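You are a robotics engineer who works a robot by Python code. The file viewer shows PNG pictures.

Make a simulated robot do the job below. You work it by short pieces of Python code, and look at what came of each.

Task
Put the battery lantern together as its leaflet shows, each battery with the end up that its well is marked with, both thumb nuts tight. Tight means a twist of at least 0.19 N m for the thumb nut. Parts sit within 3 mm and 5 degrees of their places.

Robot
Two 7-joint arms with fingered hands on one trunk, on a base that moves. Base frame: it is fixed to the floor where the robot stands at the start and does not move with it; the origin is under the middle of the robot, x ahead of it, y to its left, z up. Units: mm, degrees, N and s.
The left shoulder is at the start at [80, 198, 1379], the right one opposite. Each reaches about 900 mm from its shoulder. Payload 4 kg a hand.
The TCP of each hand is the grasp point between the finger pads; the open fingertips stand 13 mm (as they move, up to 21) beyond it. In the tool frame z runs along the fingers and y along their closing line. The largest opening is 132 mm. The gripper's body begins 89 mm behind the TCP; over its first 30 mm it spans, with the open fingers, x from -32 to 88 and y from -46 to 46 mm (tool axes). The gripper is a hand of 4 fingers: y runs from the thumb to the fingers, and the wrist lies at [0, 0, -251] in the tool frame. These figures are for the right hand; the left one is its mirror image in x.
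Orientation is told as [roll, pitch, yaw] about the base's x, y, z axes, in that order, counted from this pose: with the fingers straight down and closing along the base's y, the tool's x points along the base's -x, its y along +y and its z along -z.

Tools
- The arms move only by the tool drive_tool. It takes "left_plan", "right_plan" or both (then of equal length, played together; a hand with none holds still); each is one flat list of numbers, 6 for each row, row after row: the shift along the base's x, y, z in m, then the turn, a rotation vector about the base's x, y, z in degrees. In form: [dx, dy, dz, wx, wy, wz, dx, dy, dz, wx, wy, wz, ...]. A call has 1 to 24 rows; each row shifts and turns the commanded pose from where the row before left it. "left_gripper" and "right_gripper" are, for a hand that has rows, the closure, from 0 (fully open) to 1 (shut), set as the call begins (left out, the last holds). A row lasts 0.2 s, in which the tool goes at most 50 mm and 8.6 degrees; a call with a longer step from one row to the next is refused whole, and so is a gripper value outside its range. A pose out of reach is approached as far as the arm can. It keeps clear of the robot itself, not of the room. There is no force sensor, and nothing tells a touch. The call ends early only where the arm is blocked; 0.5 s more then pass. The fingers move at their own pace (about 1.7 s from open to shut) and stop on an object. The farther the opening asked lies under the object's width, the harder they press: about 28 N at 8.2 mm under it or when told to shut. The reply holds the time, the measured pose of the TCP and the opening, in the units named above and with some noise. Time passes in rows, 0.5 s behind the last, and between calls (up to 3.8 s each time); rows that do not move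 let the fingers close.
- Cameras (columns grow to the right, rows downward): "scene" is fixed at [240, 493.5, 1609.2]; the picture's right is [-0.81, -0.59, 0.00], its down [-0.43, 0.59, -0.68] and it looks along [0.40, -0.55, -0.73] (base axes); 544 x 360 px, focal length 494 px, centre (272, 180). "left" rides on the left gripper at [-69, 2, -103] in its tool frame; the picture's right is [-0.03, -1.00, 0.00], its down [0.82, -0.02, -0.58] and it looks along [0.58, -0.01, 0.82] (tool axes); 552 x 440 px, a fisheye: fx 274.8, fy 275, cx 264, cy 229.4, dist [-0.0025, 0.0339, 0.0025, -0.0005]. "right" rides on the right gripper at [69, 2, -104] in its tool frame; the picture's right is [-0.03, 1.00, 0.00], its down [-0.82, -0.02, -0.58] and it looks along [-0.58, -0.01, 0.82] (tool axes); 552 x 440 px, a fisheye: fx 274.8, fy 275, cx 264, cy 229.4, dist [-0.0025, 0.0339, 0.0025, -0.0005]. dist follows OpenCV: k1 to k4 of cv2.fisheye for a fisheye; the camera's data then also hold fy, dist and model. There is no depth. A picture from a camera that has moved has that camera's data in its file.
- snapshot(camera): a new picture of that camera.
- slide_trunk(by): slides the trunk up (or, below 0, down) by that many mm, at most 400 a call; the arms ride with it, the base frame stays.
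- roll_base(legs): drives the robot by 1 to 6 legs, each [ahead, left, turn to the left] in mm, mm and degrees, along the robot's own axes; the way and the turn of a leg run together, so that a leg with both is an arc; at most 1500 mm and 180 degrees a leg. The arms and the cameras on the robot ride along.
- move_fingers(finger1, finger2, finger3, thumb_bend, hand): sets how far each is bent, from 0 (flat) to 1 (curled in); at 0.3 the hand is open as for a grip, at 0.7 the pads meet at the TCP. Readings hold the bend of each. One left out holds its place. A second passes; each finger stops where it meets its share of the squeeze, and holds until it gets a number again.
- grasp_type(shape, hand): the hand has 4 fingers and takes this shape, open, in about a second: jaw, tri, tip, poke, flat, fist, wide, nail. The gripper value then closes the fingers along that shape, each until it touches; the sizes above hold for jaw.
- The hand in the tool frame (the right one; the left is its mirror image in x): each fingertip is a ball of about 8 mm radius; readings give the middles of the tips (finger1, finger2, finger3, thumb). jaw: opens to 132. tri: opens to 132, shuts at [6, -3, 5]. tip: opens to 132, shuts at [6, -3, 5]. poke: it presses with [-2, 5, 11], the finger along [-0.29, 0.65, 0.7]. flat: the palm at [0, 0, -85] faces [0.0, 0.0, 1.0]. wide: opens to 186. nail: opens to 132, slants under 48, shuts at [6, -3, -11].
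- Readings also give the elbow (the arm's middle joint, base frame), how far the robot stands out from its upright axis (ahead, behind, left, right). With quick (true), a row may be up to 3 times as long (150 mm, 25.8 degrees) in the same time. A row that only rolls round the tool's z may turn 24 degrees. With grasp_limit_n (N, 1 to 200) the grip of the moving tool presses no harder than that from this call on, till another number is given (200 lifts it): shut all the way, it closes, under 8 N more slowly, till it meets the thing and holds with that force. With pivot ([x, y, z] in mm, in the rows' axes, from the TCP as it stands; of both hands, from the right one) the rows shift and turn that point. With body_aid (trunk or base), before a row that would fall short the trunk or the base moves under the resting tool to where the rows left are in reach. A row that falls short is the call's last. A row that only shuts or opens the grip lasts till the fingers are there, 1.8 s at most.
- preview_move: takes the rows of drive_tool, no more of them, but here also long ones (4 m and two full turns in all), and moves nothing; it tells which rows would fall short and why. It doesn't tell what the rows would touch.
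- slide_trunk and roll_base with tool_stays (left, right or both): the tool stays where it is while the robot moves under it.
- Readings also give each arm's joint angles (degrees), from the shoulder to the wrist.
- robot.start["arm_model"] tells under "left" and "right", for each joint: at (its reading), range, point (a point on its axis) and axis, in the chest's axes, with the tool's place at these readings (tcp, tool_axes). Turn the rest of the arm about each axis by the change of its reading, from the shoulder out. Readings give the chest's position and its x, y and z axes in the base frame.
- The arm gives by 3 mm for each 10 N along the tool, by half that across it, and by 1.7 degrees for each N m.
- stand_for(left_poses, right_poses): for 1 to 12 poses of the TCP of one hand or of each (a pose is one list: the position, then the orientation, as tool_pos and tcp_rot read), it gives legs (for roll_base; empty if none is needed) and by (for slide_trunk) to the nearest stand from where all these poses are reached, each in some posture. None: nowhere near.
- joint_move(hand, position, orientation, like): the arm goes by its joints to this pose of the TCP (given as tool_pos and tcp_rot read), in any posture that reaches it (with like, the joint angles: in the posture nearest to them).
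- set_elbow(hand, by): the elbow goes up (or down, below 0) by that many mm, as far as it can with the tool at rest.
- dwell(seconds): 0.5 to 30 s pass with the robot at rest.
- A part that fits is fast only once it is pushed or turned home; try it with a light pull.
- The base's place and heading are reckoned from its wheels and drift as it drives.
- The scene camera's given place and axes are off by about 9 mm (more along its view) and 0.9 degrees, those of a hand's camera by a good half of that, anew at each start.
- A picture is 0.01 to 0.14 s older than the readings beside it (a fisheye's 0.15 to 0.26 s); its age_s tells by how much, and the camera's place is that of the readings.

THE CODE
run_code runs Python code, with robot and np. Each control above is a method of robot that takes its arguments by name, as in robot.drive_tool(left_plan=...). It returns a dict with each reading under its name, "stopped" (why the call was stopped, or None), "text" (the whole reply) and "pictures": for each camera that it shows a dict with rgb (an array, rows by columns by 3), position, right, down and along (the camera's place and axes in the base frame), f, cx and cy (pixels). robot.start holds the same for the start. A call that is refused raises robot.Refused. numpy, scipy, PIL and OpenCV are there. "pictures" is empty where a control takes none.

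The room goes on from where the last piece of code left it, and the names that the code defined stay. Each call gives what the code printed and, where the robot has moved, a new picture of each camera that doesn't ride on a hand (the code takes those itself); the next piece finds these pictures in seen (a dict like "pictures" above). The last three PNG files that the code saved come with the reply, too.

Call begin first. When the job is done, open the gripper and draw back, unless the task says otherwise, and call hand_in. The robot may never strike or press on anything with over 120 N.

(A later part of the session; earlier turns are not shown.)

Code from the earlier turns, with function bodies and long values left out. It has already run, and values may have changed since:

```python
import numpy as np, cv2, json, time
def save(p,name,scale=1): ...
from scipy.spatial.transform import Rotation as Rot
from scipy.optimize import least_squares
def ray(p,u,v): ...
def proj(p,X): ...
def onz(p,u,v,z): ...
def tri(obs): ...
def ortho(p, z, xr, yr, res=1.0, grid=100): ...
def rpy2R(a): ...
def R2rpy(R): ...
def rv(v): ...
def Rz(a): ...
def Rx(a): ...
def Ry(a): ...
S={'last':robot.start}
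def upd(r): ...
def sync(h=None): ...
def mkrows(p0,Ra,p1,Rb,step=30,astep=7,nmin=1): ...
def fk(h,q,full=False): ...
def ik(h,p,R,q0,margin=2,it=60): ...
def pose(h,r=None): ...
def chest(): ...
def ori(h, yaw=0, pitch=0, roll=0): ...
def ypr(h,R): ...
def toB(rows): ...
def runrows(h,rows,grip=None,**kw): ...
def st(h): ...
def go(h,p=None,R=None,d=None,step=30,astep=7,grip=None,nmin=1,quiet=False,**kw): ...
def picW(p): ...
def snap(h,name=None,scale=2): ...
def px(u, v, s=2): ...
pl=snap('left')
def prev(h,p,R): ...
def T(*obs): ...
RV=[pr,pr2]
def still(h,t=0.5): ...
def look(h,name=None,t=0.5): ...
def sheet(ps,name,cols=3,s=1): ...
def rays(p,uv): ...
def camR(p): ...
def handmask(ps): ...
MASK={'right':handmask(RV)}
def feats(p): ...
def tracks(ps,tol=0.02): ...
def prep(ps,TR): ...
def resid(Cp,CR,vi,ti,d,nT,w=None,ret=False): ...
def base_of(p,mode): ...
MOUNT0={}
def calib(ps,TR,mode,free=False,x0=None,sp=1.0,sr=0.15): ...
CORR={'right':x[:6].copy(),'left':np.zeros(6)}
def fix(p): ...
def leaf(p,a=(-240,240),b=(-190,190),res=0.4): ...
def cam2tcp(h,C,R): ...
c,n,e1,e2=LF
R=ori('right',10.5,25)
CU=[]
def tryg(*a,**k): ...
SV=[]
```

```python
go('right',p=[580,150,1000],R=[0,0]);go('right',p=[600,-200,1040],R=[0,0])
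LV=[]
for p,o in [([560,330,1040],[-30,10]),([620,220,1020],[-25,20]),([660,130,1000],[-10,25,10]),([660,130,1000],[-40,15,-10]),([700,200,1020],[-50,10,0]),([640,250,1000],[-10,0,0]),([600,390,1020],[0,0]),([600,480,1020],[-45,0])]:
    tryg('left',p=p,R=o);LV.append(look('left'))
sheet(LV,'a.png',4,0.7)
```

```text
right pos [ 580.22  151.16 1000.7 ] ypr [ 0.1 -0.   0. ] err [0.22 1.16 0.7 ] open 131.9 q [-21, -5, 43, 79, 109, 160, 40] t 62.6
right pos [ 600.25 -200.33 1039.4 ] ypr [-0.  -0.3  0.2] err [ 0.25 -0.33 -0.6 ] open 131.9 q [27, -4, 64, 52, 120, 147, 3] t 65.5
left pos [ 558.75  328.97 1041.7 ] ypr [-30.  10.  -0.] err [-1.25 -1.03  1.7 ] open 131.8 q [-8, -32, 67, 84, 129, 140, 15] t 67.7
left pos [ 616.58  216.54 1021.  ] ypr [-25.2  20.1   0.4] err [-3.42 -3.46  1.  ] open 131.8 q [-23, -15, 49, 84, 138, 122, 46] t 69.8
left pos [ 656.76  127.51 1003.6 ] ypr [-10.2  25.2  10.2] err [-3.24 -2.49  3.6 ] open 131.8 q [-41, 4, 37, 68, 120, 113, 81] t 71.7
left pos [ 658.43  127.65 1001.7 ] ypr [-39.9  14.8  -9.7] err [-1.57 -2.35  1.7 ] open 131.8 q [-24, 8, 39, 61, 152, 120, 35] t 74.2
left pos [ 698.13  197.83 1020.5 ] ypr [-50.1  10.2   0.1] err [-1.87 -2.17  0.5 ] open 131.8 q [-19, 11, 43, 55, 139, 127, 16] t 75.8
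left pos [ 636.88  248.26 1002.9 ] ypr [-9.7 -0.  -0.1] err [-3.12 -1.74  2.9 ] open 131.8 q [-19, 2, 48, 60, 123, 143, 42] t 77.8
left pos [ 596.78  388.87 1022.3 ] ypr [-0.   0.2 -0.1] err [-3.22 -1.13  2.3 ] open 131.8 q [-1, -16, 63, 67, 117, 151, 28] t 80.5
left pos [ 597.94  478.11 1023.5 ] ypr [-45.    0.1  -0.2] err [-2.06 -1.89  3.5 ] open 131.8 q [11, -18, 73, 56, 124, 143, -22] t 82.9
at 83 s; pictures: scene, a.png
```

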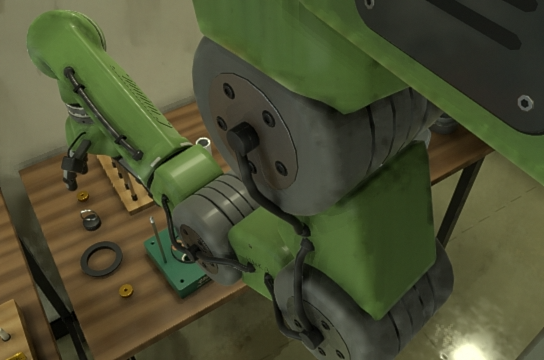

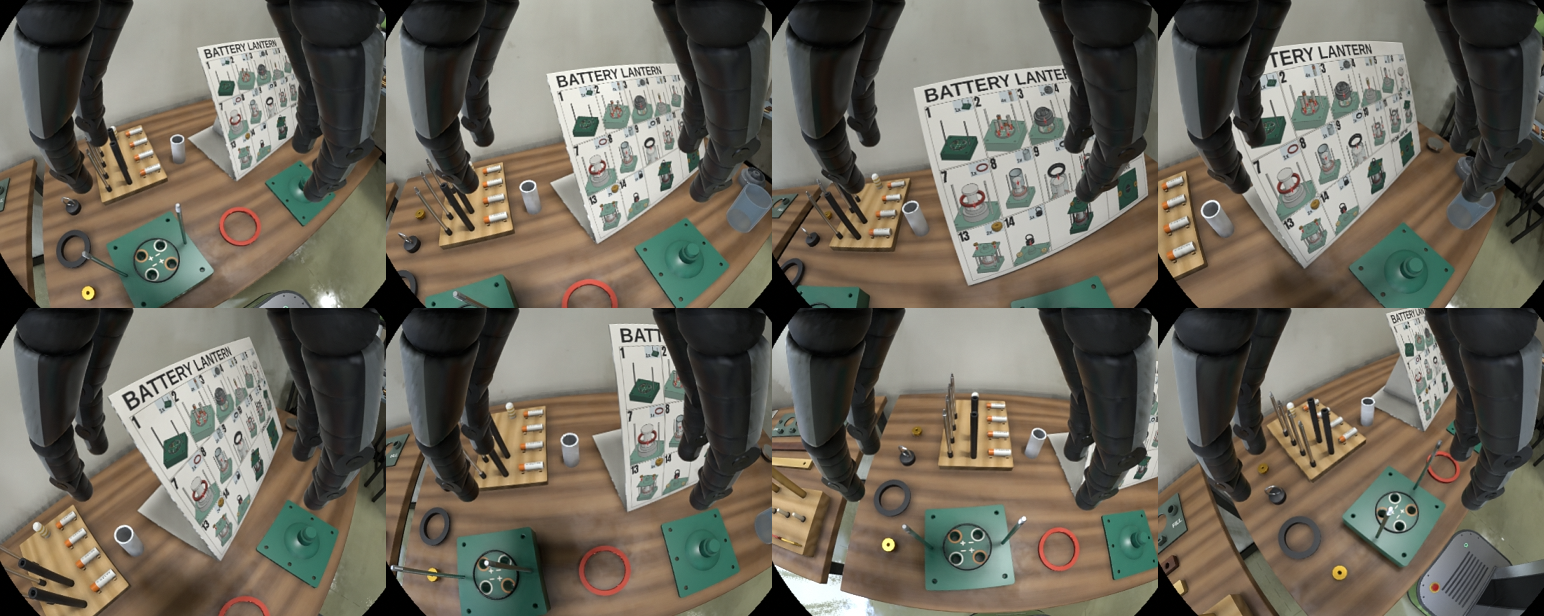

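```python
MASK['left']=MASK['right'].copy()
m=np.max([cv2.cvtColor(p['rgb'],cv2.COLOR_RGB2GRAY) for p in LV],0)<110
MASK['left']=cv2.dilate(cv2.morphologyEx(m.astype(np.uint8),cv2.MORPH_OPEN,np.ones((5,5))),np.ones((19,19)))>0
MASK['left']|=np.roll(MASK['right'],0,1)
MOUNT0['left']=(np.mean([p['tcp'][1].T@(p['position']-p['tcp'][0]) for p in LV],0),Rot.from_matrix([p['tcp'][1].T@camR(p) for p in LV]).mean().as_matrix())
ALL=RV+CU+SV+[pl]+LV
t0=time.time();TRA=tracks(ALL,0.03);print(len(TRA),sum(map(len,TRA)),time.time()-t0)
def calib2(ps,TR,mode,x0,sp=0.8,sr=0.1):
    B=[base_of(p,mode) for p in ps];Bp=np.array([b[0] for b in B]);BR=np.array([Rot.from_matrix(b[1]).as_matrix() for b in B]);n=len(ps)
    hi=np.array([p['cam']=='left' for p in ps]).astype(int)
    def poses(x):
        c=x[:12].reshape(2,6)[hi];y=x[12:].reshape(n,6)
        Cp=Bp+np.einsum('nij,nj->ni',BR,c[:,:3])+y[:,:3]
        CR=Rot.from_rotvec(np.radians(y[:,3:])).as_matrix()@BR@Rot.from_rotvec(np.radians(c[:,3:])).as_matrix()
        return Cp,CR
    x=np.zeros(12+6*n);x[:12]=x0
    sig=np.r_[[8]*3,[1]*3,[8]*3,[1]*3,np.tile([sp]*3+[sr]*3,n)]
    for thr in(6,2.5,1.2,0.9,0.9):
        vi,ti,d,uv=prep(ps,TR)
        for it in range(2):
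            e0=resid(*poses(x),vi,ti,d,len(TR));w=1/np.sqrt(1+(np.linalg.norm(e0,axis=1)/(thr/4))**2)
            J=[]
            for k in range(len(x)):
                xx=x.copy();xx[k]+=1e-3*sig[k];J.append(((resid(*poses(xx),vi,ti,d,len(TR),w**2)*w[:,None]).ravel()))
            e1_=(resid(*poses(x),vi,ti,d,len(TR),w**2)*w[:,None]).ravel()
            J=(np.array(J)-e1_).T/1e-3/0.5
            H=J.T@J+np.eye(len(x));x=x-sig*np.linalg.solve(H,J.T@e1_/0.5+x/sig)
        e,X=resid(*poses(x),vi,ti,d,len(TR),ret=True);en=np.linalg.norm(e,axis=1)
        out=[];k=0
        for t in TR:
            tt=[o for j,o in enumerate(t) if en[k+j]<thr];k+=len(t)
            if len(tt)>=3: out.append(tt)
        print(len(TR),np.median(en).round(3),x[:12]);TR=out
    print('sd',(sig*np.sqrt(np.diag(np.linalg.inv(H))))[:12]);y=x[12:].reshape(n,6);print('view sd',y.std(0))
    return x,X,poses(x)
rng=np.random.default_rng(0)
sel=[t for t in TRA if len(t)>=6 or any(ALL[o[0]]['cam']=='left' for o in t) or rng.random()<0.2]
print(len(sel),sum(map(len,sel)))
xx,XX,PP=calib2(ALL,sel,'tcp',np.r_[CORR['right'],np.zeros(6)]);print(time.time()-t0)
```

```text
2479 13512 98.14396166801453
1691 10671
1691 0.314 [ 0.47  1.03  4.72 -0.41 -0.2   0.04 -1.47  2.04 11.98 -0.22 -0.12 -0.7 ]
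1489 0.274 [ 0.34  1.17  4.64 -0.39 -0.22  0.04 -1.66  2.35 11.99 -0.19 -0.11 -0.7 ]
1476 0.271 [ 0.2   1.29  4.58 -0.39 -0.23  0.04 -1.75  2.58 11.97 -0.17 -0.12 -0.68]
1422 0.256 [ 0.14  1.37  4.54 -0.39 -0.23  0.05 -1.76  2.74 11.92 -0.16 -0.12 -0.68]
1399 0.243 [ 0.12  1.38  4.53 -0.39 -0.23  0.05 -1.79  2.79 11.91 -0.16 -0.12 -0.67]
sd [0.67 0.78 0.7  0.07 0.06 0.06 0.71 0.89 0.74 0.07 0.07 0.07]
view sd [0.68 0.55 0.49 0.06 0.05 0.06]
139.4534556865692
at 83 s; pictures: none, as the robot has not moved
```

```python
CORR={'right':xx[:6].copy(),'left':xx[6:12].copy()}
def view(p,X=None,half=40,size=500,up=(0,0,1),uv=None):
    # virtual pinhole looking at X; half = half width in mm at X
    q=dict(p);o=p['position']
    if uv is not None: X=o+ray(p,*uv)[1]*200
    a=np.array(X,float)-o;L=np.linalg.norm(a);a/=L
    upv=np.array(up,float)
    if abs(a@upv)>0.97: upv=p['down']
    r=np.cross(a,upv);r/=np.linalg.norm(r);d=np.cross(a,r)
    W,H=(size,size) if np.isscalar(size) else size
    f=W/2/half*L
    u,v=np.meshgrid(np.arange(W),np.arange(H))
    D=a+((u-(W-1)/2)/f)[...,None]*r+((v-(H-1)/2)/f)[...,None]*d
    m=proj(p,o+D*100).astype(np.float32)
    im=cv2.remap(p['rgb'],m[...,0],m[...,1],cv2.INTER_LANCZOS4)
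    return dict(rgb=im,position=o,right=r,down=d,along=a,f=f,cx=(W-1)/2,cy=(H-1)/2)
def gain(v,g=None):
    im=v['rgb'].astype(float)
    if g is None: g=235/np.percentile(im,99.5)
    v['rgb']=np.clip(im*g,0,255).astype(np.uint8);return v
def gam(v,g=0.55):
    v['rgb']=(255*(v['rgb']/255.)**g).astype(np.uint8);return v
def basis(n):
    n=np.array(n,float);n/=np.linalg.norm(n);a=np.cross([0,1,0] if abs(n[1])<0.9 else [1,0,0],n);a/=np.linalg.norm(a);return a,np.cross(n,a),n
def circ(c,r,n=(0,0,1),N=72):
    a,b,n=basis(n);t=np.linspace(0,2*np.pi,N,endpoint=False);return np.array(c,float)+r*(np.cos(t)[:,None]*a+np.sin(t)[:,None]*b)
def dots(v,X,col=(0,255,255),r=1):
    for u in np.atleast_2d(proj(v,X)):
        if np.all(np.abs(u)<5000): cv2.circle(v['rgb'],(int(round(u[0]*8)),int(round(u[1]*8))),int(r*8),col,-1,cv2.LINE_AA,3)
    return v
def ball(v,c,r=8,col=(0,255,255)): return dots(v,circ(c,r,np.array(c)-v['position'],36),col)
def row(vs,name,cols=None):
    ims=[v['rgb'] if isinstance(v,dict) else v for v in vs];cols=cols or len(ims)
    while len(ims)%cols: ims.append(np.zeros_like(ims[0]))
    save(np.vstack([np.hstack(ims[i:i+cols]) for i in range(0,len(ims),cols)]),name)
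vs=[]
for p in (CU[1],LV[3]):
    q=fix(p);t,R=p['tcp']
    for tp in p['tips']:
        c_=t+R@np.array(tp);vs.append(ball(gam(view(q,c_,20,300)),c_))
row(vs,'a.png',4)
```

```text
at 83 s; pictures: a.png
```

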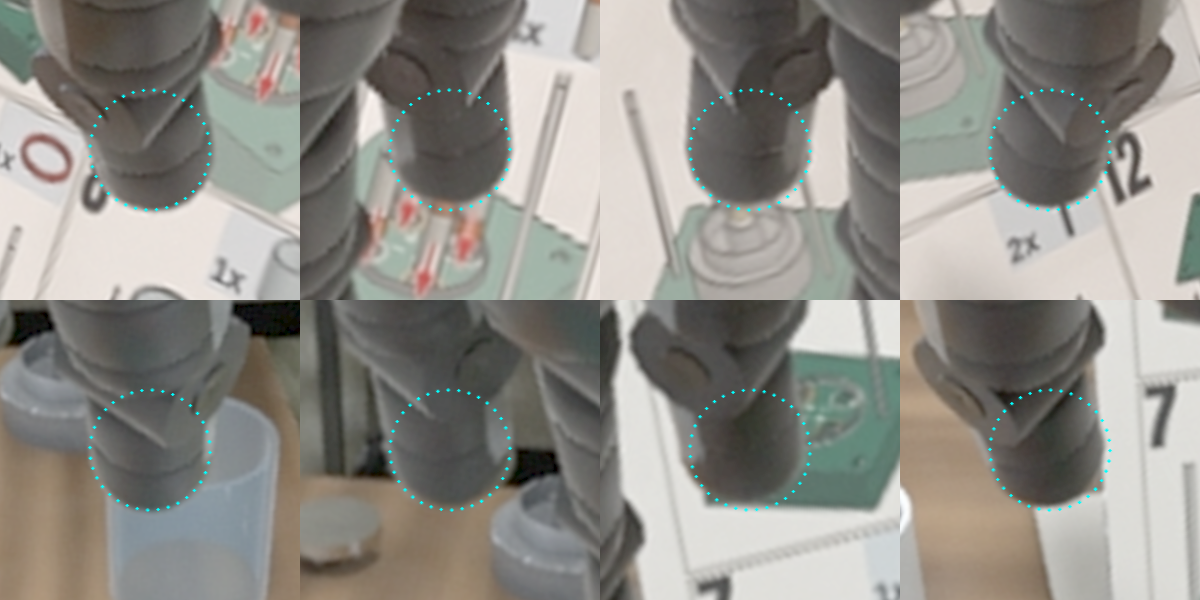

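```python
_snap=snap
def look(h,name=None,t=0.5):
    if t: still(h,t)
    p=fix(_snap(h,name));return p
for L_ in (RV,CU,SV,LV):
    L_[:]=[fix(p) for p in L_]
BV=[]
for p,o in [([670,390,985],[0,0]),([620,390,975],[0,0])]:
    tryg('left',p=p,R=o);BV.append(look('left'))
row([view(BV[0],[598,388,800],90,700,up=(1,0,0)),view(BV[1],[598,388,800],90,700,up=(1,0,0))],'a.png')
```

```text
left pos [669.13 387.58 987.5 ] ypr [ 0.1 -0.2  0.3] err [-0.87 -2.42  2.5 ] open 131.8 q [-1, 3, 45, 58, 127, 137, 39] t 85.3
left pos [620.1  389.34 978.6 ] ypr [ 0.1 -0.   0.2] err [ 0.1  -0.66  3.6 ] open 131.8 q [-1, -8, 50, 66, 125, 140, 37] t 86.6
at 87 s; pictures: scene, a.png
```

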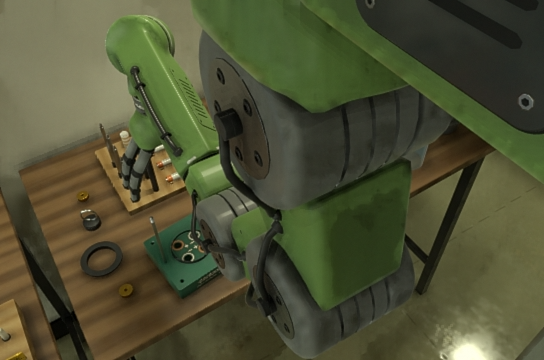

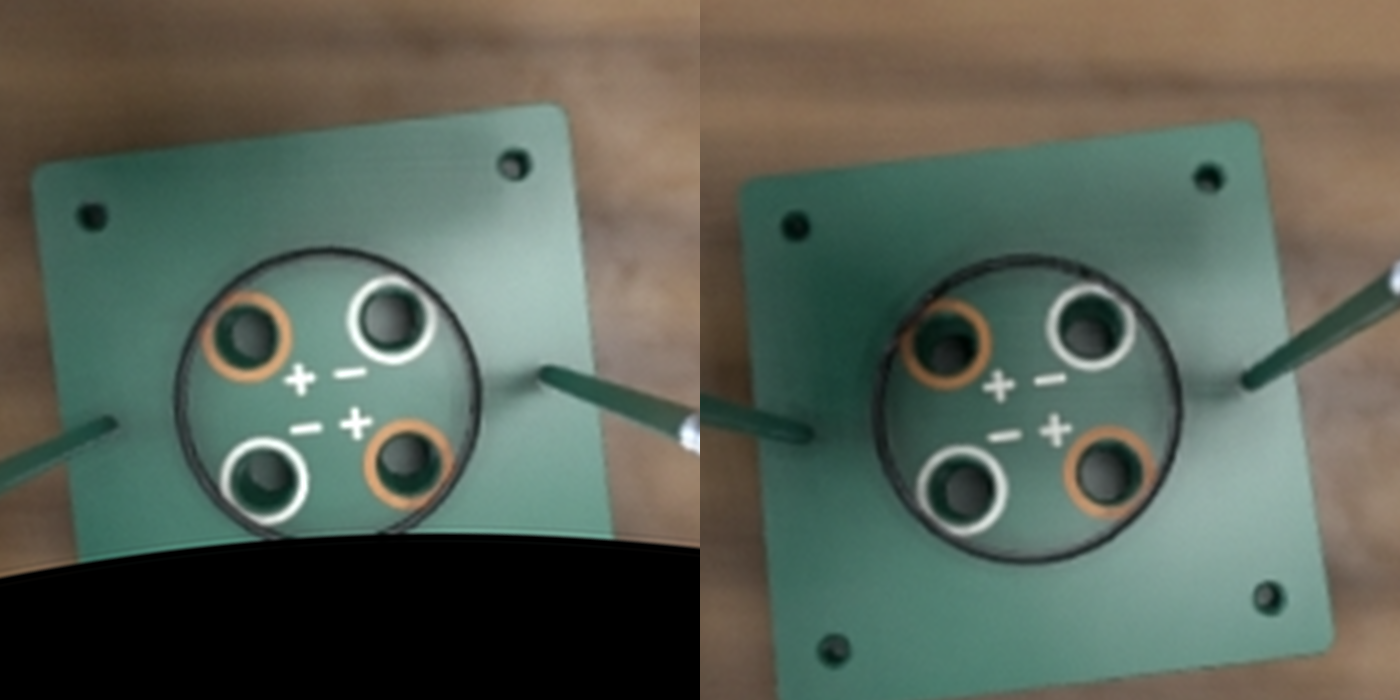

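```python
from scipy.ndimage import map_coordinates,gaussian_filter1d,spline_filter
def seg(a,b,N=20,m=0.0):
    a=np.array(a,float);b=np.array(b,float);t=np.linspace(m,1-m,N)[:,None];d=(b-a)/np.linalg.norm(b-a)
    return a+(b-a)*t,np.tile(d,(N,1))
def arc(c,r,n=(0,0,1),N=36,p=None,side=0,span=90):
    # side=+1: the half toward the camera, -1: away
    a,b,n=basis(n);c=np.array(c,float)
    if side:
        a=p['position']-c;a=a-n*(a@n);a=side*a/np.linalg.norm(a);b=np.cross(n,a);t=np.radians(np.linspace(-span,span,N))
    else: t=np.linspace(0,2*np.pi,N,endpoint=False)
    return c+r*(np.cos(t)[:,None]*a+np.sin(t)[:,None]*b),-np.sin(t)[:,None]*a+np.cos(t)[:,None]*b
def sil(p,a,b,r,N=15,r2=None):
    a=np.array(a,float);b=np.array(b,float);n=(b-a)/np.linalg.norm(b-a)
    v=p['position']-a;v-=n*(v@n);L=np.linalg.norm(v);v/=L;w=np.cross(n,v);cs=min(r/L,0.99);sn=np.sqrt(1-cs*cs)
    r2=r if r2 is None else r2
    return [seg(a+r*(cs*v+s*sn*w),b+r2*(cs*v+s*sn*w),N) for s in(1,-1)]
def cat(L):
    return np.vstack([l[0] for l in L]),np.vstack([l[1] for l in L])
def coef(p):
    if 'co' not in p: p['co']=[spline_filter(p['rgb'][...,k].astype(float)**0.8*3.03,3) for k in range(3)]
    return p['co']
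def fingermask(p,X):
    # True where the sight line to X passes a finger of this camera's own hand (rough capsules)
    bad=np.zeros(len(X),bool)
    if p.get('usemask'): 
        uv=np.clip(np.round(proj(p,X)).astype(int),0,[551,439]);bad|=p['mask'][uv[:,1],uv[:,0]]
    return bad
def efit(model,x0,pics,free=None,search=(4,2.5,1.5,1.2),ming=4,prior=None,verbose=True):
    x=np.array(x0,float);free=list(range(len(x))) if free is None else list(free)
    for s in search:
        obs=[]
        for p in pics:
            L=model(x,p);X,Tn=cat(L);uv=proj(p,X);t=proj(p,X+0.05*Tn)-uv;t/=np.linalg.norm(t,axis=1)[:,None]+1e-12
            nr=np.stack([-t[:,1],t[:,0]],1);ds=np.arange(-s-1,s+1.01,0.125)
            G=0
            for k in range(3):
                pr_=0
                for o in(-0.7,0,0.7):
                    sp=uv[:,None,:]+ds[None,:,None]*nr[:,None,:]+o*t[:,None,:]
                    pr_=pr_+map_coordinates(coef(p)[k],[sp[...,1],sp[...,0]],order=3,prefilter=False,mode='nearest')/3
                G=G+(gaussian_filter1d(pr_,3,axis=1,order=1,mode='nearest')*8)**2
            G=np.sqrt(G);pk=(G[:,1:-1]>=G[:,:-2])&(G[:,1:-1]>G[:,2:])&(abs(ds[1:-1])<=s)
            sc=np.where(pk,G[:,1:-1]*np.exp(-0.5*(ds[1:-1]/s*1.2)**2),0);j=sc.argmax(1)+1;ii=np.arange(len(j));g=G[ii,j]
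            off=ds[j]+0.125*0.5*(G[ii,j-1]-G[ii,j+1])/np.minimum(G[ii,j-1]-2*g+G[ii,j+1],-1e-9)
            ok=(sc.max(1)>ming)&(uv[:,0]>2)&(uv[:,0]<549)&(uv[:,1]>2)&(uv[:,1]<437)&~fingermask(p,X)
            off=np.where(ok,off,0)
            obs.append((uv+off[:,None]*nr,nr,ok*np.minimum(1,np.sqrt(g/25)),ok))
        def f(y,raw=False):
            z=x.copy();z[free]=y
            e=[((proj(p,cat(model(z,p))[0])-o[0])*o[1]).sum(1)*(1 if raw else o[2]) for p,o in zip(pics,obs)]
            if raw: return e
            if prior: e.append(np.array([(z[k]-m)/sd*0.3 for k,(m,sd) in prior.items()]))
            e.append((y-x[free])*1e-3)
            return np.concatenate(e)
        r=least_squares(f,x[free],loss='cauchy',f_scale=max(0.25,s/5),max_nfev=15,diff_step=None);x[free]=r.x
    e=f(r.x,True)
    S['fit']=dict(obs=obs,e=e)
    if verbose:
        sd=0.3*np.sqrt(np.diag(np.linalg.pinv(r.jac.T@r.jac)))
        print('fit',x,'| sd',sd,'| med',[round(float(np.median(abs(a[o[3]]))),2) if o[3].any() else None for a,o in zip(e,obs)],'n',[int(o[3].sum()) for o in obs])
    return x
def show(model,x,p,X,half=40,size=500,up=(0,0,1),g=None,r=0.8,col=(0,255,255)):
    v=view(p,X,half,size,up)
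    if g: gam(v,g)
    if model: dots(v,cat(model(x,p))[0],col,r)
    return v
def vray(v,u,w): return (v,u,w)
v0=view(BV[0],[598,388,800],90,700,up=(1,0,0));v1=view(BV[1],[598,388,800],90,700,up=(1,0,0))
for a,b in [((92,216),(96,226)),((514,163),(509,178)),((246,336),(246,343)),((408,464),(410,472))]:
    print(tri([(v0,*a),(v1,*b)]))
```

```text
(array([632.9 , 456.31, 791.75]), [0.20878503244358243, 0.20878503244350732])
(array([647.18, 344.36, 787.45]), [0.003126799486156802, 0.003126799486162097])
(array([601.17, 415.72, 790.04]), [0.032475096531930814, 0.032475096532094364])
(array([566.93, 372.36, 789.76]), [0.12054078120953059, 0.12054078120960462])
at 87 s; pictures: none, as the robot has not moved
```

```python
def m_base(x,p,wells=(0,1,2,3)):
    cx,cy,z,yaw,w,ro,ri,hc,hr,hs=x;R=Rz(yaw);c=np.array([cx,cy,z]);L=[]
    for k,(a,b) in enumerate([(1,1),(1,-1),(-1,1),(-1,-1)]):
        if k in wells: L+=[arc(c+R@[a*w,b*w,0],ro,N=24),arc(c+R@[a*w,b*w,0],ri,N=24)]
        L+=[arc(c+R@[a*hc,b*hc,0],hr,N=16)]
    for k in range(4):
        Rk=R@Rz(90*k);L.append(seg(c+Rk@[hs,-60,0],c+Rk@[hs,60,0],14))
    return L
x0=[584,394,790,7,19.3,11.5,8.5,56,4.3,71]
pics=[BV[0],BV[1],LV[6],LV[7],LV[0],LV[5]]
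xb=efit(m_base,x0,pics,free=[0,1,2,3,7,9],search=(3,2,1.5))
xb=efit(m_base,xb,pics,search=(1.5,1.2,1))
row([show(m_base,xb,p,xb[:3],100,500,up=(1,0,0)) for p in pics[1:4]],'a.png')
```

```text
fit [584.2  394.1  796.55   6.6   19.3   11.5    8.5   55.15   4.3   69.89] | sd [0.03 0.03 0.11 0.03 0.05 0.04] | med [0.32, 0.52, 0.24, 0.51, 0.55, 0.43] n [260, 308, 310, 304, 298, 283]
fit [584.21 394.05 797.33   6.62  18.94  11.57   8.47  54.75   3.54  69.72] | sd [0.03 0.02 0.09 0.03 0.02 0.03 0.03 0.04 0.04 0.04] | med [0.29, 0.5, 0.17, 0.3, 0.55, 0.26] n [252, 286, 307, 297, 268, 270]
at 87 s; pictures: a.png
```

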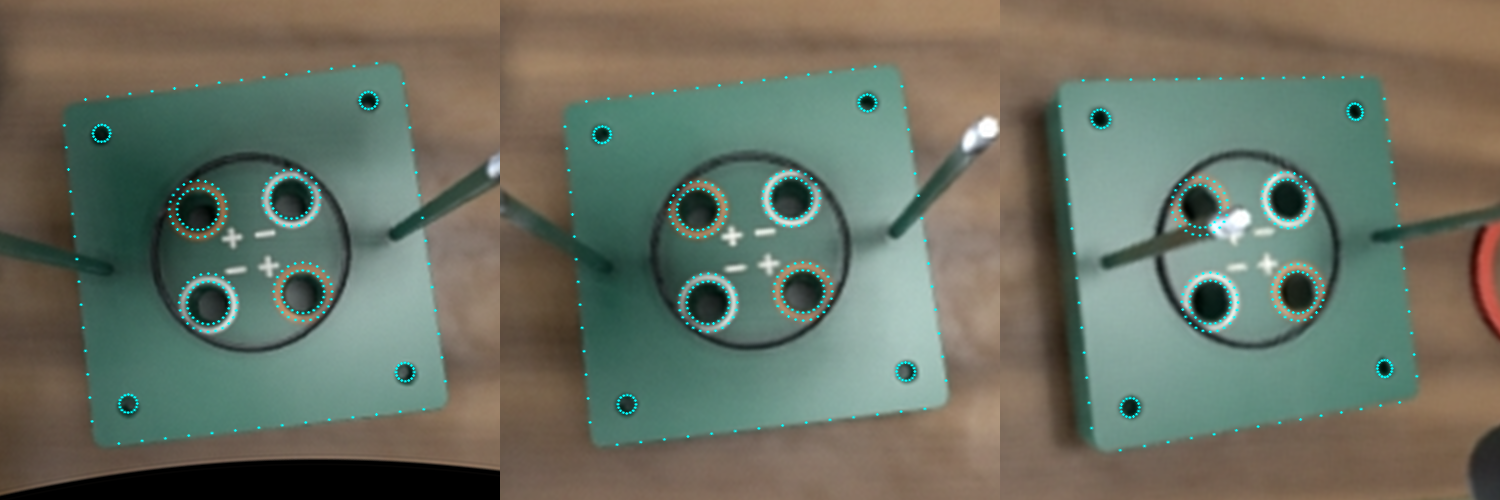

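```python
XB=xb.copy();XB[4]=19;XB[7]=55;XB[9]=70
go('left',p=[560,390,1010])
upd(robot.roll_base(legs=[[100,0,0]]));sync();st('left');print(chest()[0])
go('left',p=[620,390,985]);p=look('left')
x1=efit(m_base,XB,[p],free=[0,1,3],search=(8,5,3,1.5));x1=efit(m_base,x1,[p],free=[0,1,2,3],search=(1.5,1))
TV=[]
for pp,o in [([800,380,1000],[0,0]),([860,300,980],[60,0]),([800,500,960],[-40,0]),([700,540,930],[-10,0])]:
    tryg('left',p=pp,R=o);TV.append(look('left'))
sheet(TV,'a.png',2,1.4)
```

```text
left pos [ 558.17  389.13 1012.5 ] ypr [-0.   0.1  0.2] err [-1.83 -0.87  2.5 ] open 131.8 q [-1, -26, 65, 75, 116, 151, 28] t 88.2
left pos [ 659.39  386.88 1012.5 ] ypr [-0.1 -0.2  0.2] err [0. 0. 0.] open 131.8 q [-1, -26, 65, 74, 116, 152, 28] t 90.1
[ 227.92  199.62 1430.6 ]
left pos [620.13 390.87 986.4 ] ypr [-0.  -0.   0.1] err [0.13 0.87 1.4 ] open 131.8 q [-1, -32, 59, 84, 120, 146, 32] t 90.9
fit [585.71 393.46 797.33   6.91  19.    11.57   8.47  55.     3.54  70.  ] | sd [0.05 0.04 0.07] | med [0.25] n [310]
fit [585.88 393.54 795.51   6.93  19.    11.57   8.47  55.     3.54  70.  ] | sd [0.05 0.04 0.21 0.06] | med [0.17] n [304]
left pos [798.94 380.49 999.8 ] ypr [-0.  -0.3  0.1] err [-1.06  0.49 -0.2 ] open 131.8 q [-2, 12, 40, 54, 127, 137, 39] t 93.3
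left pos [857.53 299.55 979.1 ] ypr [60.1  0.2 -0.1] err [-2.47 -0.45 -0.9 ] open 131.8 q [-10, 37, 14, 48, 137, 123, 117] t 96.1
left pos [797.37 501.84 960.2 ] ypr [-40.2   0.4   0. ] err [-2.63  1.84  0.2 ] open 131.8 q [12, 15, 35, 50, 136, 125, -6] t 100.0
left pos [697.9  542.76 933.  ] ypr [-9.7 -0.   0.1] err [-2.1   2.76  3.  ] open 131.8 q [20, -5, 41, 66, 133, 129, 13] t 102.0
at 103 s; pictures: scene, a.png
```

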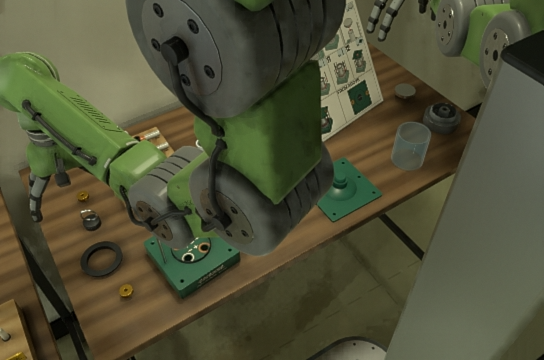

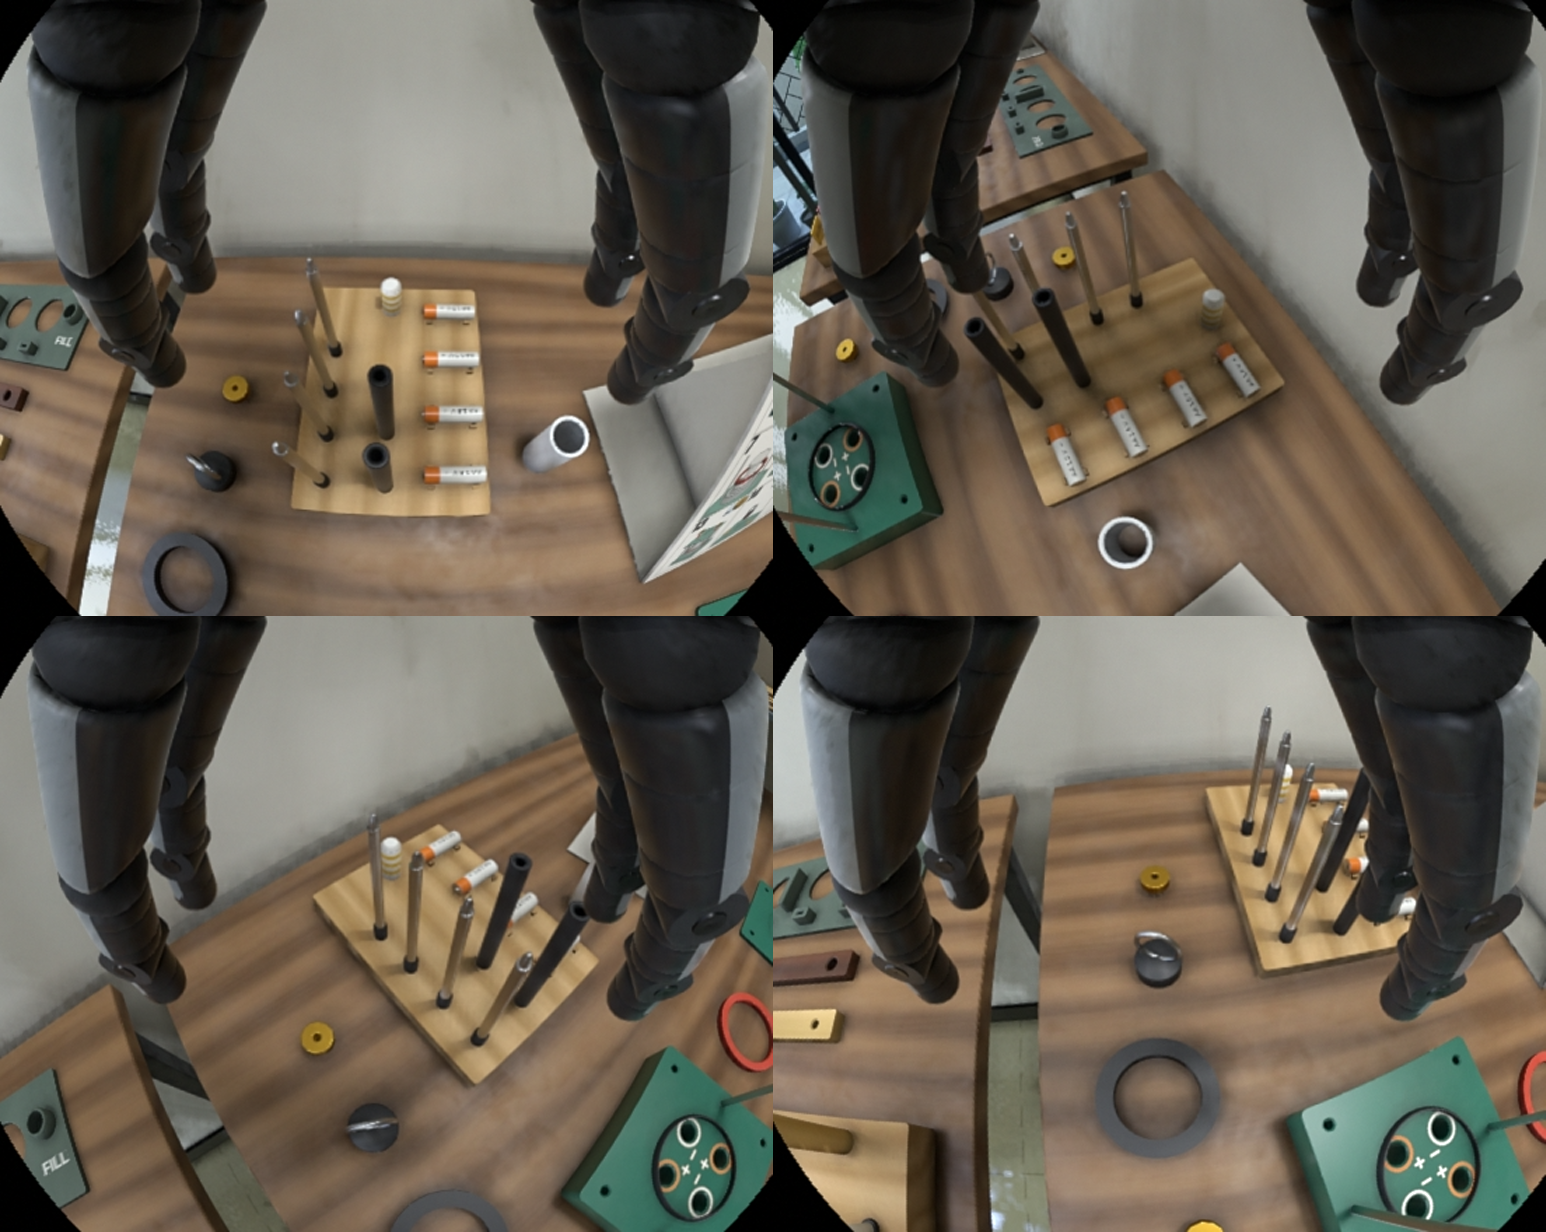

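```python
XB[:4]=[585.8,393.5,796.5,6.9]
def sp(k,u,v,s=1.4,cols=2):
    W,H=round(552*s),round(440*s);return (TV[k],*px(u-(k%cols)*W,v-(k//cols)*H,s))
O={'rodtop0':[(0,279,446),(2,527,955)],'rodtop1':[(0,290,372),(1,1015,237),(2,468,898),(3,1311,763)],'rodtop2':[(0,299,312),(1,1070,215),(2,417,855),(3,1287,734)],'rodtop3':[(0,309,260),(1,1123,192),(2,373,816),(3,1268,709)],
'rodfoot0':[(0,324,482),(2,480,1040),(3,1288,937)],'rodfoot1':[(0,328,436),(1,1019,354),(2,444,1003),(3,1272,895)],'rodfoot2':[(0,332,392),(1,1098,319),(2,411,968),(3,1259,861)],'rodfoot3':[(0,336,352),(1,1136,302),(2,380,934),(3,1248,830)],
'slv0':[(0,376,455),(1,974,326),(2,578,910)],'slv1':[(0,380,373),(1,1045,298),(2,519,861)],'bulb':[(0,391,287),(1,1214,298),(2,391,846)],'tube':[(0,569,437),(1,1126,542)],
'bat0':[(0,455,474),(1,1066,455)],'bat1':[(0,453,414),(1,1126,427)],'bat2':[(0,451,359),(1,1185,398)],'bat3':[(0,449,311),(1,1238,369)],
'nut2':[(0,235,387),(1,1063,256),(2,317,1037),(3,1154,877)],'hangtop':[(0,197,460),(2,370,1127),(3,1156,943)],'bring':[(0,186,577),(3,1158,1097)],'trayFR':[(0,476,291),(1,1284,383),(2,441,824)],'trayNR':[(0,490,513),(1,1050,503)],'trayNL':[(0,292,508),(2,473,1082),(3,1259,970)]}
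Q={}
for k,o in O.items():
    Q[k],e=tri([sp(*a) for a in o]);print(k,Q[k],np.round(e,1))
row([view(TV[0],Q['bat1'],70,700),view(TV[1],Q['bat1'],70,700)],'a.png')
```

```text
rodtop0 [778.28 440.02 904.96] [0.1 0.1]
rodtop1 [818.82 440.49 907.67] [0.7 0.9 0.6 1.3]
rodtop2 [857.57 441.88 906.73] [0.6 0.3 0.7 0.7]
rodtop3 [896.79 442.88 908.09] [0.9 0.9 0.4 0.9]
rodfoot0 [776.42 439.74 778.01] [0.8 1.2 0.5]
rodfoot1 [802.8  440.56 793.46] [10.7 25.7 11.3  8.4]
rodfoot2 [856.91 441.52 777.56] [0.6 0.1 1.4 1. ]
rodfoot3 [896.6  442.01 778.88] [0.4 0.7 1.2 1.1]
slv0 [778.29 391.2  899.27] [0.8 1.4 1. ]
slv1 [824.01 391.22 898.31] [1.4 1.2 0.4]
bulb [947.91 392.55 812.55] [0.2 0.4 0.5]
tube [804.21 254.17 828.63] [0.7 0.7]
bat0 [786.61 334.51 785.2 ] [1.1 1.1]
bat1 [838.33 335.5  784.17] [0.8 0.8]
bat2 [890.75 336.06 783.29] [0.6 0.6]
bat3 [941.5  336.7  784.92] [0.3 0.3]
nut2 [853.29 535.6  774.74] [1.4 1.8 0.4 1.1]
hangtop [774.74 542.99 799.29] [2.8 1.8 1.1]
bring [675.03 554.88 763.51] [0.8 0.8]
trayFR [971.35 307.23 777.74] [0.7 0.6 1. ]
trayNR [756.33 305.8  774.36] [0.8 0.8]
trayNL [754.45 465.86 771.6 ] [1.7 1.5 2.1]
at 103 s; pictures: a.png
```

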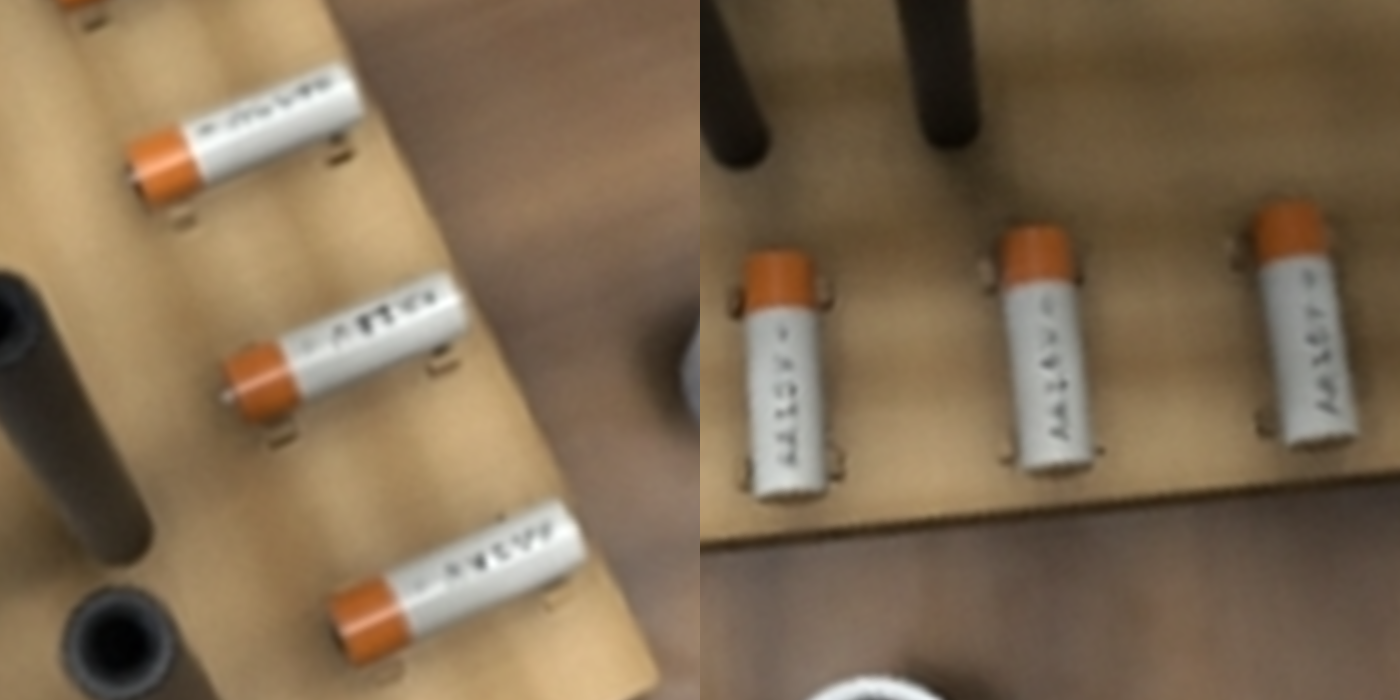

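```python
go('left',p=[700,540,1000],R=[0,0]);go('left',p=[620,270,1000],R=[0,0])
go('right',p=[640,-60,1020],R=[0,0]);tryg('right',p=[640,80,980],R=[80,15])
def grip(h,g,n=None,rows=1):
    kw={} if n is None else {'grasp_limit_n':n}
    r=runrows(h,[[0]*6]*rows,g,**kw);return r
def tips(h): return np.array(S['last'][h+'_fingertips'])
def shape(h,s): upd(robot.grasp_type(shape=s,hand=h))
vs=[];vl=[]
for s in('tip','nail'):
    shape('left',s)
    for g in(0,0.5,0.8,0.9,1.0):
        grip('left',g);print(s,g,S['last']['left_opening'],S['last']['left_bend'],tips('left').tolist())
        if g in(0.8,):
            p=look('right');vs.append(gam(view(p,pose('left')[0]+[0,0,40],90,500),0.7));vl.append(look('left'))
row(vs,'a.png');sheet(vl,'b.png',2)
```

```text
left pos [ 697.98  540.96 1000.1 ] ypr [ 0.1  0.2 -0.1] err [-2.02  0.96  0.1 ] open 131.8 q [20, -7, 52, 67, 120, 147, 10] t 103.6
left pos [ 619.47  271.85 1000.6 ] ypr [-0.   0.2 -0. ] err [-0.53  1.85  0.6 ] open 131.8 q [-21, -26, 59, 81, 117, 151, 49] t 106.2
right pos [ 637.13  -59.35 1021.1 ] ypr [-0.1 -0.   0. ] err [-2.87  0.65  1.1 ] open 131.9 q [10, -30, 68, 75, 116, 152, 15] t 107.9
right pos [638.32  79.18 980.6 ] ypr [80.2 15.2 -0.1] err [-1.68 -0.82  0.6 ] open 131.9 q [-2, -31, 60, 80, 146, 132, -32] t 110.8
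tip 0 131.8 [0.3, 0.3, 0.3, 0.3] [[-17.8, 74.3, 4.7], [18.4, 73.9, 4.5], [18.3, -74.0, 5.2], [-18.4, -73.9, 4.4]]
tip 0.5 65.7 [0.5, 0.5, 0.5, 0.5] [[-18.4, 40.4, 5.8], [17.5, 39.5, 6.1], [17.9, -40.2, 5.7], [-17.9, -40.9, 5.6]]
tip 0.8 24.8 [0.67, 0.67, 0.67, 0.63] [[-18.4, 15.2, 3.6], [18.1, 15.0, 3.3], [18.4, -14.7, 3.0], [-17.8, -16.5, 3.5]]
tip 0.9 12.6 [0.71, 0.71, 0.71, 0.67] [[-18.2, 6.2, 1.8], [18.0, 7.7, 2.5], [18.5, -7.5, 1.9], [-18.5, -7.4, 2.6]]
tip 1.0 0.0 [0.71, 0.71, 0.71, 0.7] [[-17.7, 5.9, 4.5], [18.3, 4.6, 4.5], [17.8, -5.2, 3.7], [-18.1, -4.1, 4.7]]
nail 0 132.2 [0.3, 0.3, 0.3, 0.3] [[-17.5, 72.7, 5.6], [17.5, 73.7, 6.0], [17.7, -73.8, 6.0], [-17.4, -73.9, 5.1]]
nail 0.5 66.3 [0.57, 0.56, 0.56, 0.49] [[-18.6, 31.6, 1.4], [17.7, 31.6, 1.1], [18.3, -32.4, 0.8], [-18.2, -36.4, 1.7]]
nail 0.8 24.2 [0.68, 0.68, 0.68, 0.51] [[-18.4, 20.5, -11.3], [17.8, 20.4, -10.3], [17.9, -18.5, -10.3], [-17.7, -20.4, -11.3]]
nail 0.9 11.6 [0.72, 0.72, 0.72, 0.56] [[-18.6, 13.0, -11.3], [17.9, 12.4, -11.0], [17.9, -12.2, -11.1], [-18.0, -14.2, -11.0]]
nail 1.0 0.0 [0.76, 0.76, 0.76, 0.86] [[-17.2, 5.0, -11.3], [17.7, 5.0, -10.3], [18.5, -5.9, -11.1], [-17.0, -6.0, -12.2]]
at 127 s; pictures: scene, a.png, b.png
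```

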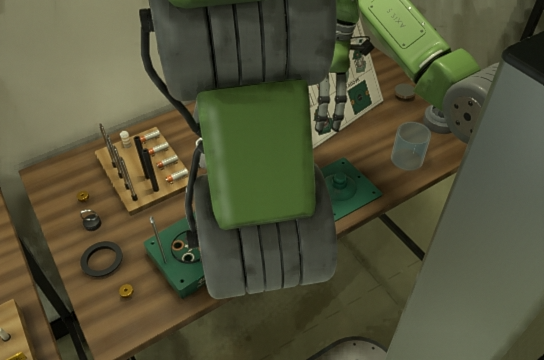

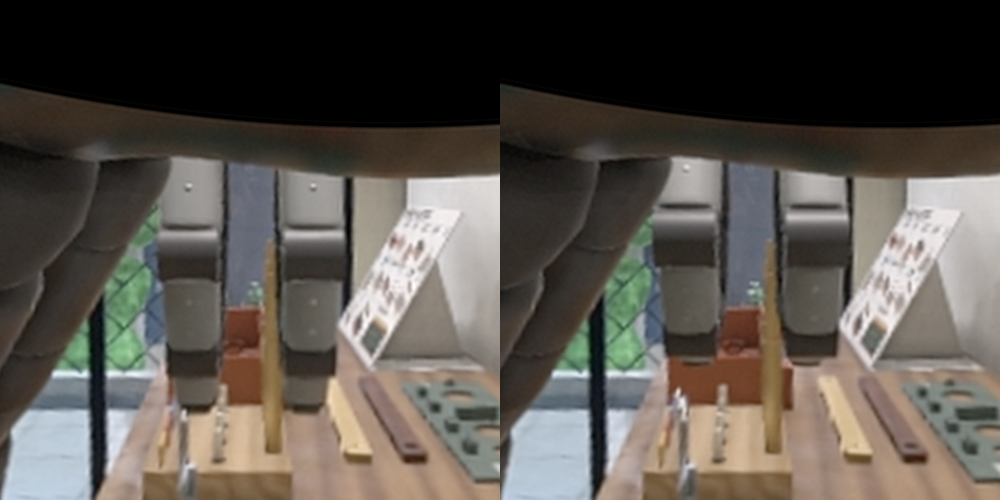

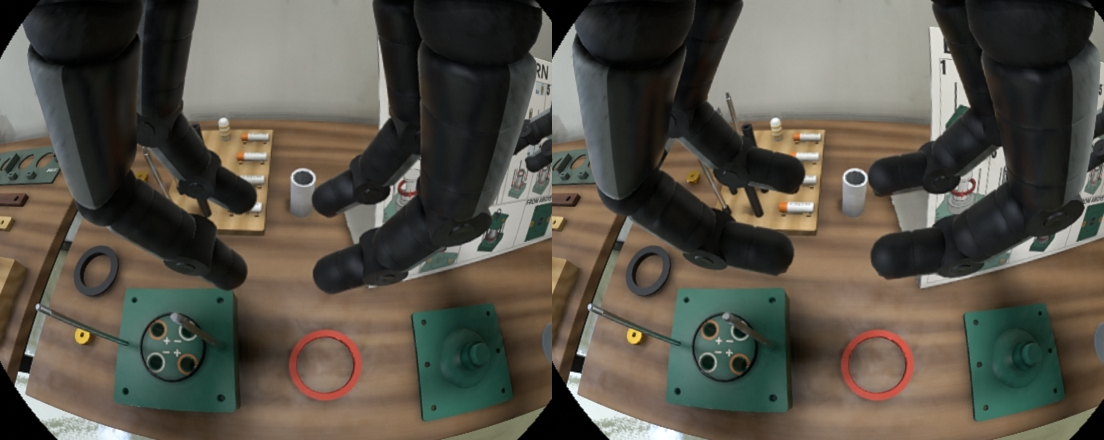

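```python
shape('left','jaw')
tryg('right',p=[640,60,980],R=[80,15])
tryg('left',p=[660,280,1000],R=[-90,0])
tryg('right',p=[660,130,1020],R=[90,35])
vs=[];vl=[];FP={}
for s,g in(('jaw',0.5),('jaw',0.8),('jaw',0.9),('tri',0.9),('tip',0.9),('nail',0.9)):
    if S['last']['left_shape']!=s: shape('left',s)
    grip('left',g);print(s,g,S['last']['left_opening'],S['last']['left_bend'],tips('left').tolist())
    p=look('right');FP[s,g]=(p,pose('left'),tips('left'));vs.append(gam(view(p,pose('left')[0]+[0,0,40],90,450),0.7));vl.append(look('left'))
row(vs,'a.png',3);sheet(vl[:3],'b.png',3)
```

```text
right pos [636.42  59.86 979.9 ] ypr [80.1 15.2 -0.2] err [-3.58 -0.14 -0.1 ] open 131.9 q [1, -32, 60, 80, 145, 135, -37] t 129.2
left pos [ 657.82  281.31 1000.9 ] ypr [-89.7   0.2  -0.3] err [-2.18  1.31  0.9 ] open 131.9 q [-17, -26, 73, 61, 126, 139, -35] t 132.9
right pos [ 658.24  132.1  1022.4 ] ypr [90.1 35.   0.1] err [-1.76  2.1   2.4 ] open 131.9 q [2, -23, 57, 76, 164, 138, -43] t 134.1
jaw 0.5 64.8 [0.5, 0.5, 0.51, 0.5] [[-18.3, 40.0, 5.0], [18.2, 41.4, 3.7], [18.9, -40.0, 5.6], [-17.8, -40.9, 5.4]]
jaw 0.8 26.4 [0.62, 0.62, 0.62, 0.62] [[-18.3, 21.3, 4.5], [17.7, 21.0, 4.5], [17.9, -20.4, 5.0], [-17.9, -21.1, 5.3]]
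jaw 0.9 13.1 [0.67, 0.67, 0.67, 0.66] [[-17.6, 14.3, 4.3], [17.6, 14.4, 4.8], [18.1, -14.2, 3.9], [-17.5, -15.1, 5.2]]
tri 0.9 12.4 [0.73, 0.71, 0.71, 0.66] [[-17.6, 3.8, 2.0], [17.9, 7.3, 2.3], [18.2, -7.3, 1.0], [-17.2, -10.0, 2.5]]
tip 0.9 12.0 [0.66, 0.66, 0.66, 0.66] [[-18.5, 13.4, 4.7], [17.7, 14.6, 5.4], [18.3, -13.7, 4.6], [-17.1, -14.8, 5.7]]
nail 0.9 12.7 [0.72, 0.72, 0.72, 0.56] [[-17.3, 14.8, -11.1], [17.5, 13.9, -11.1], [18.3, -13.0, -10.9], [-18.5, -15.4, -11.3]]
at 156 s; pictures: scene, a.png, b.png
```

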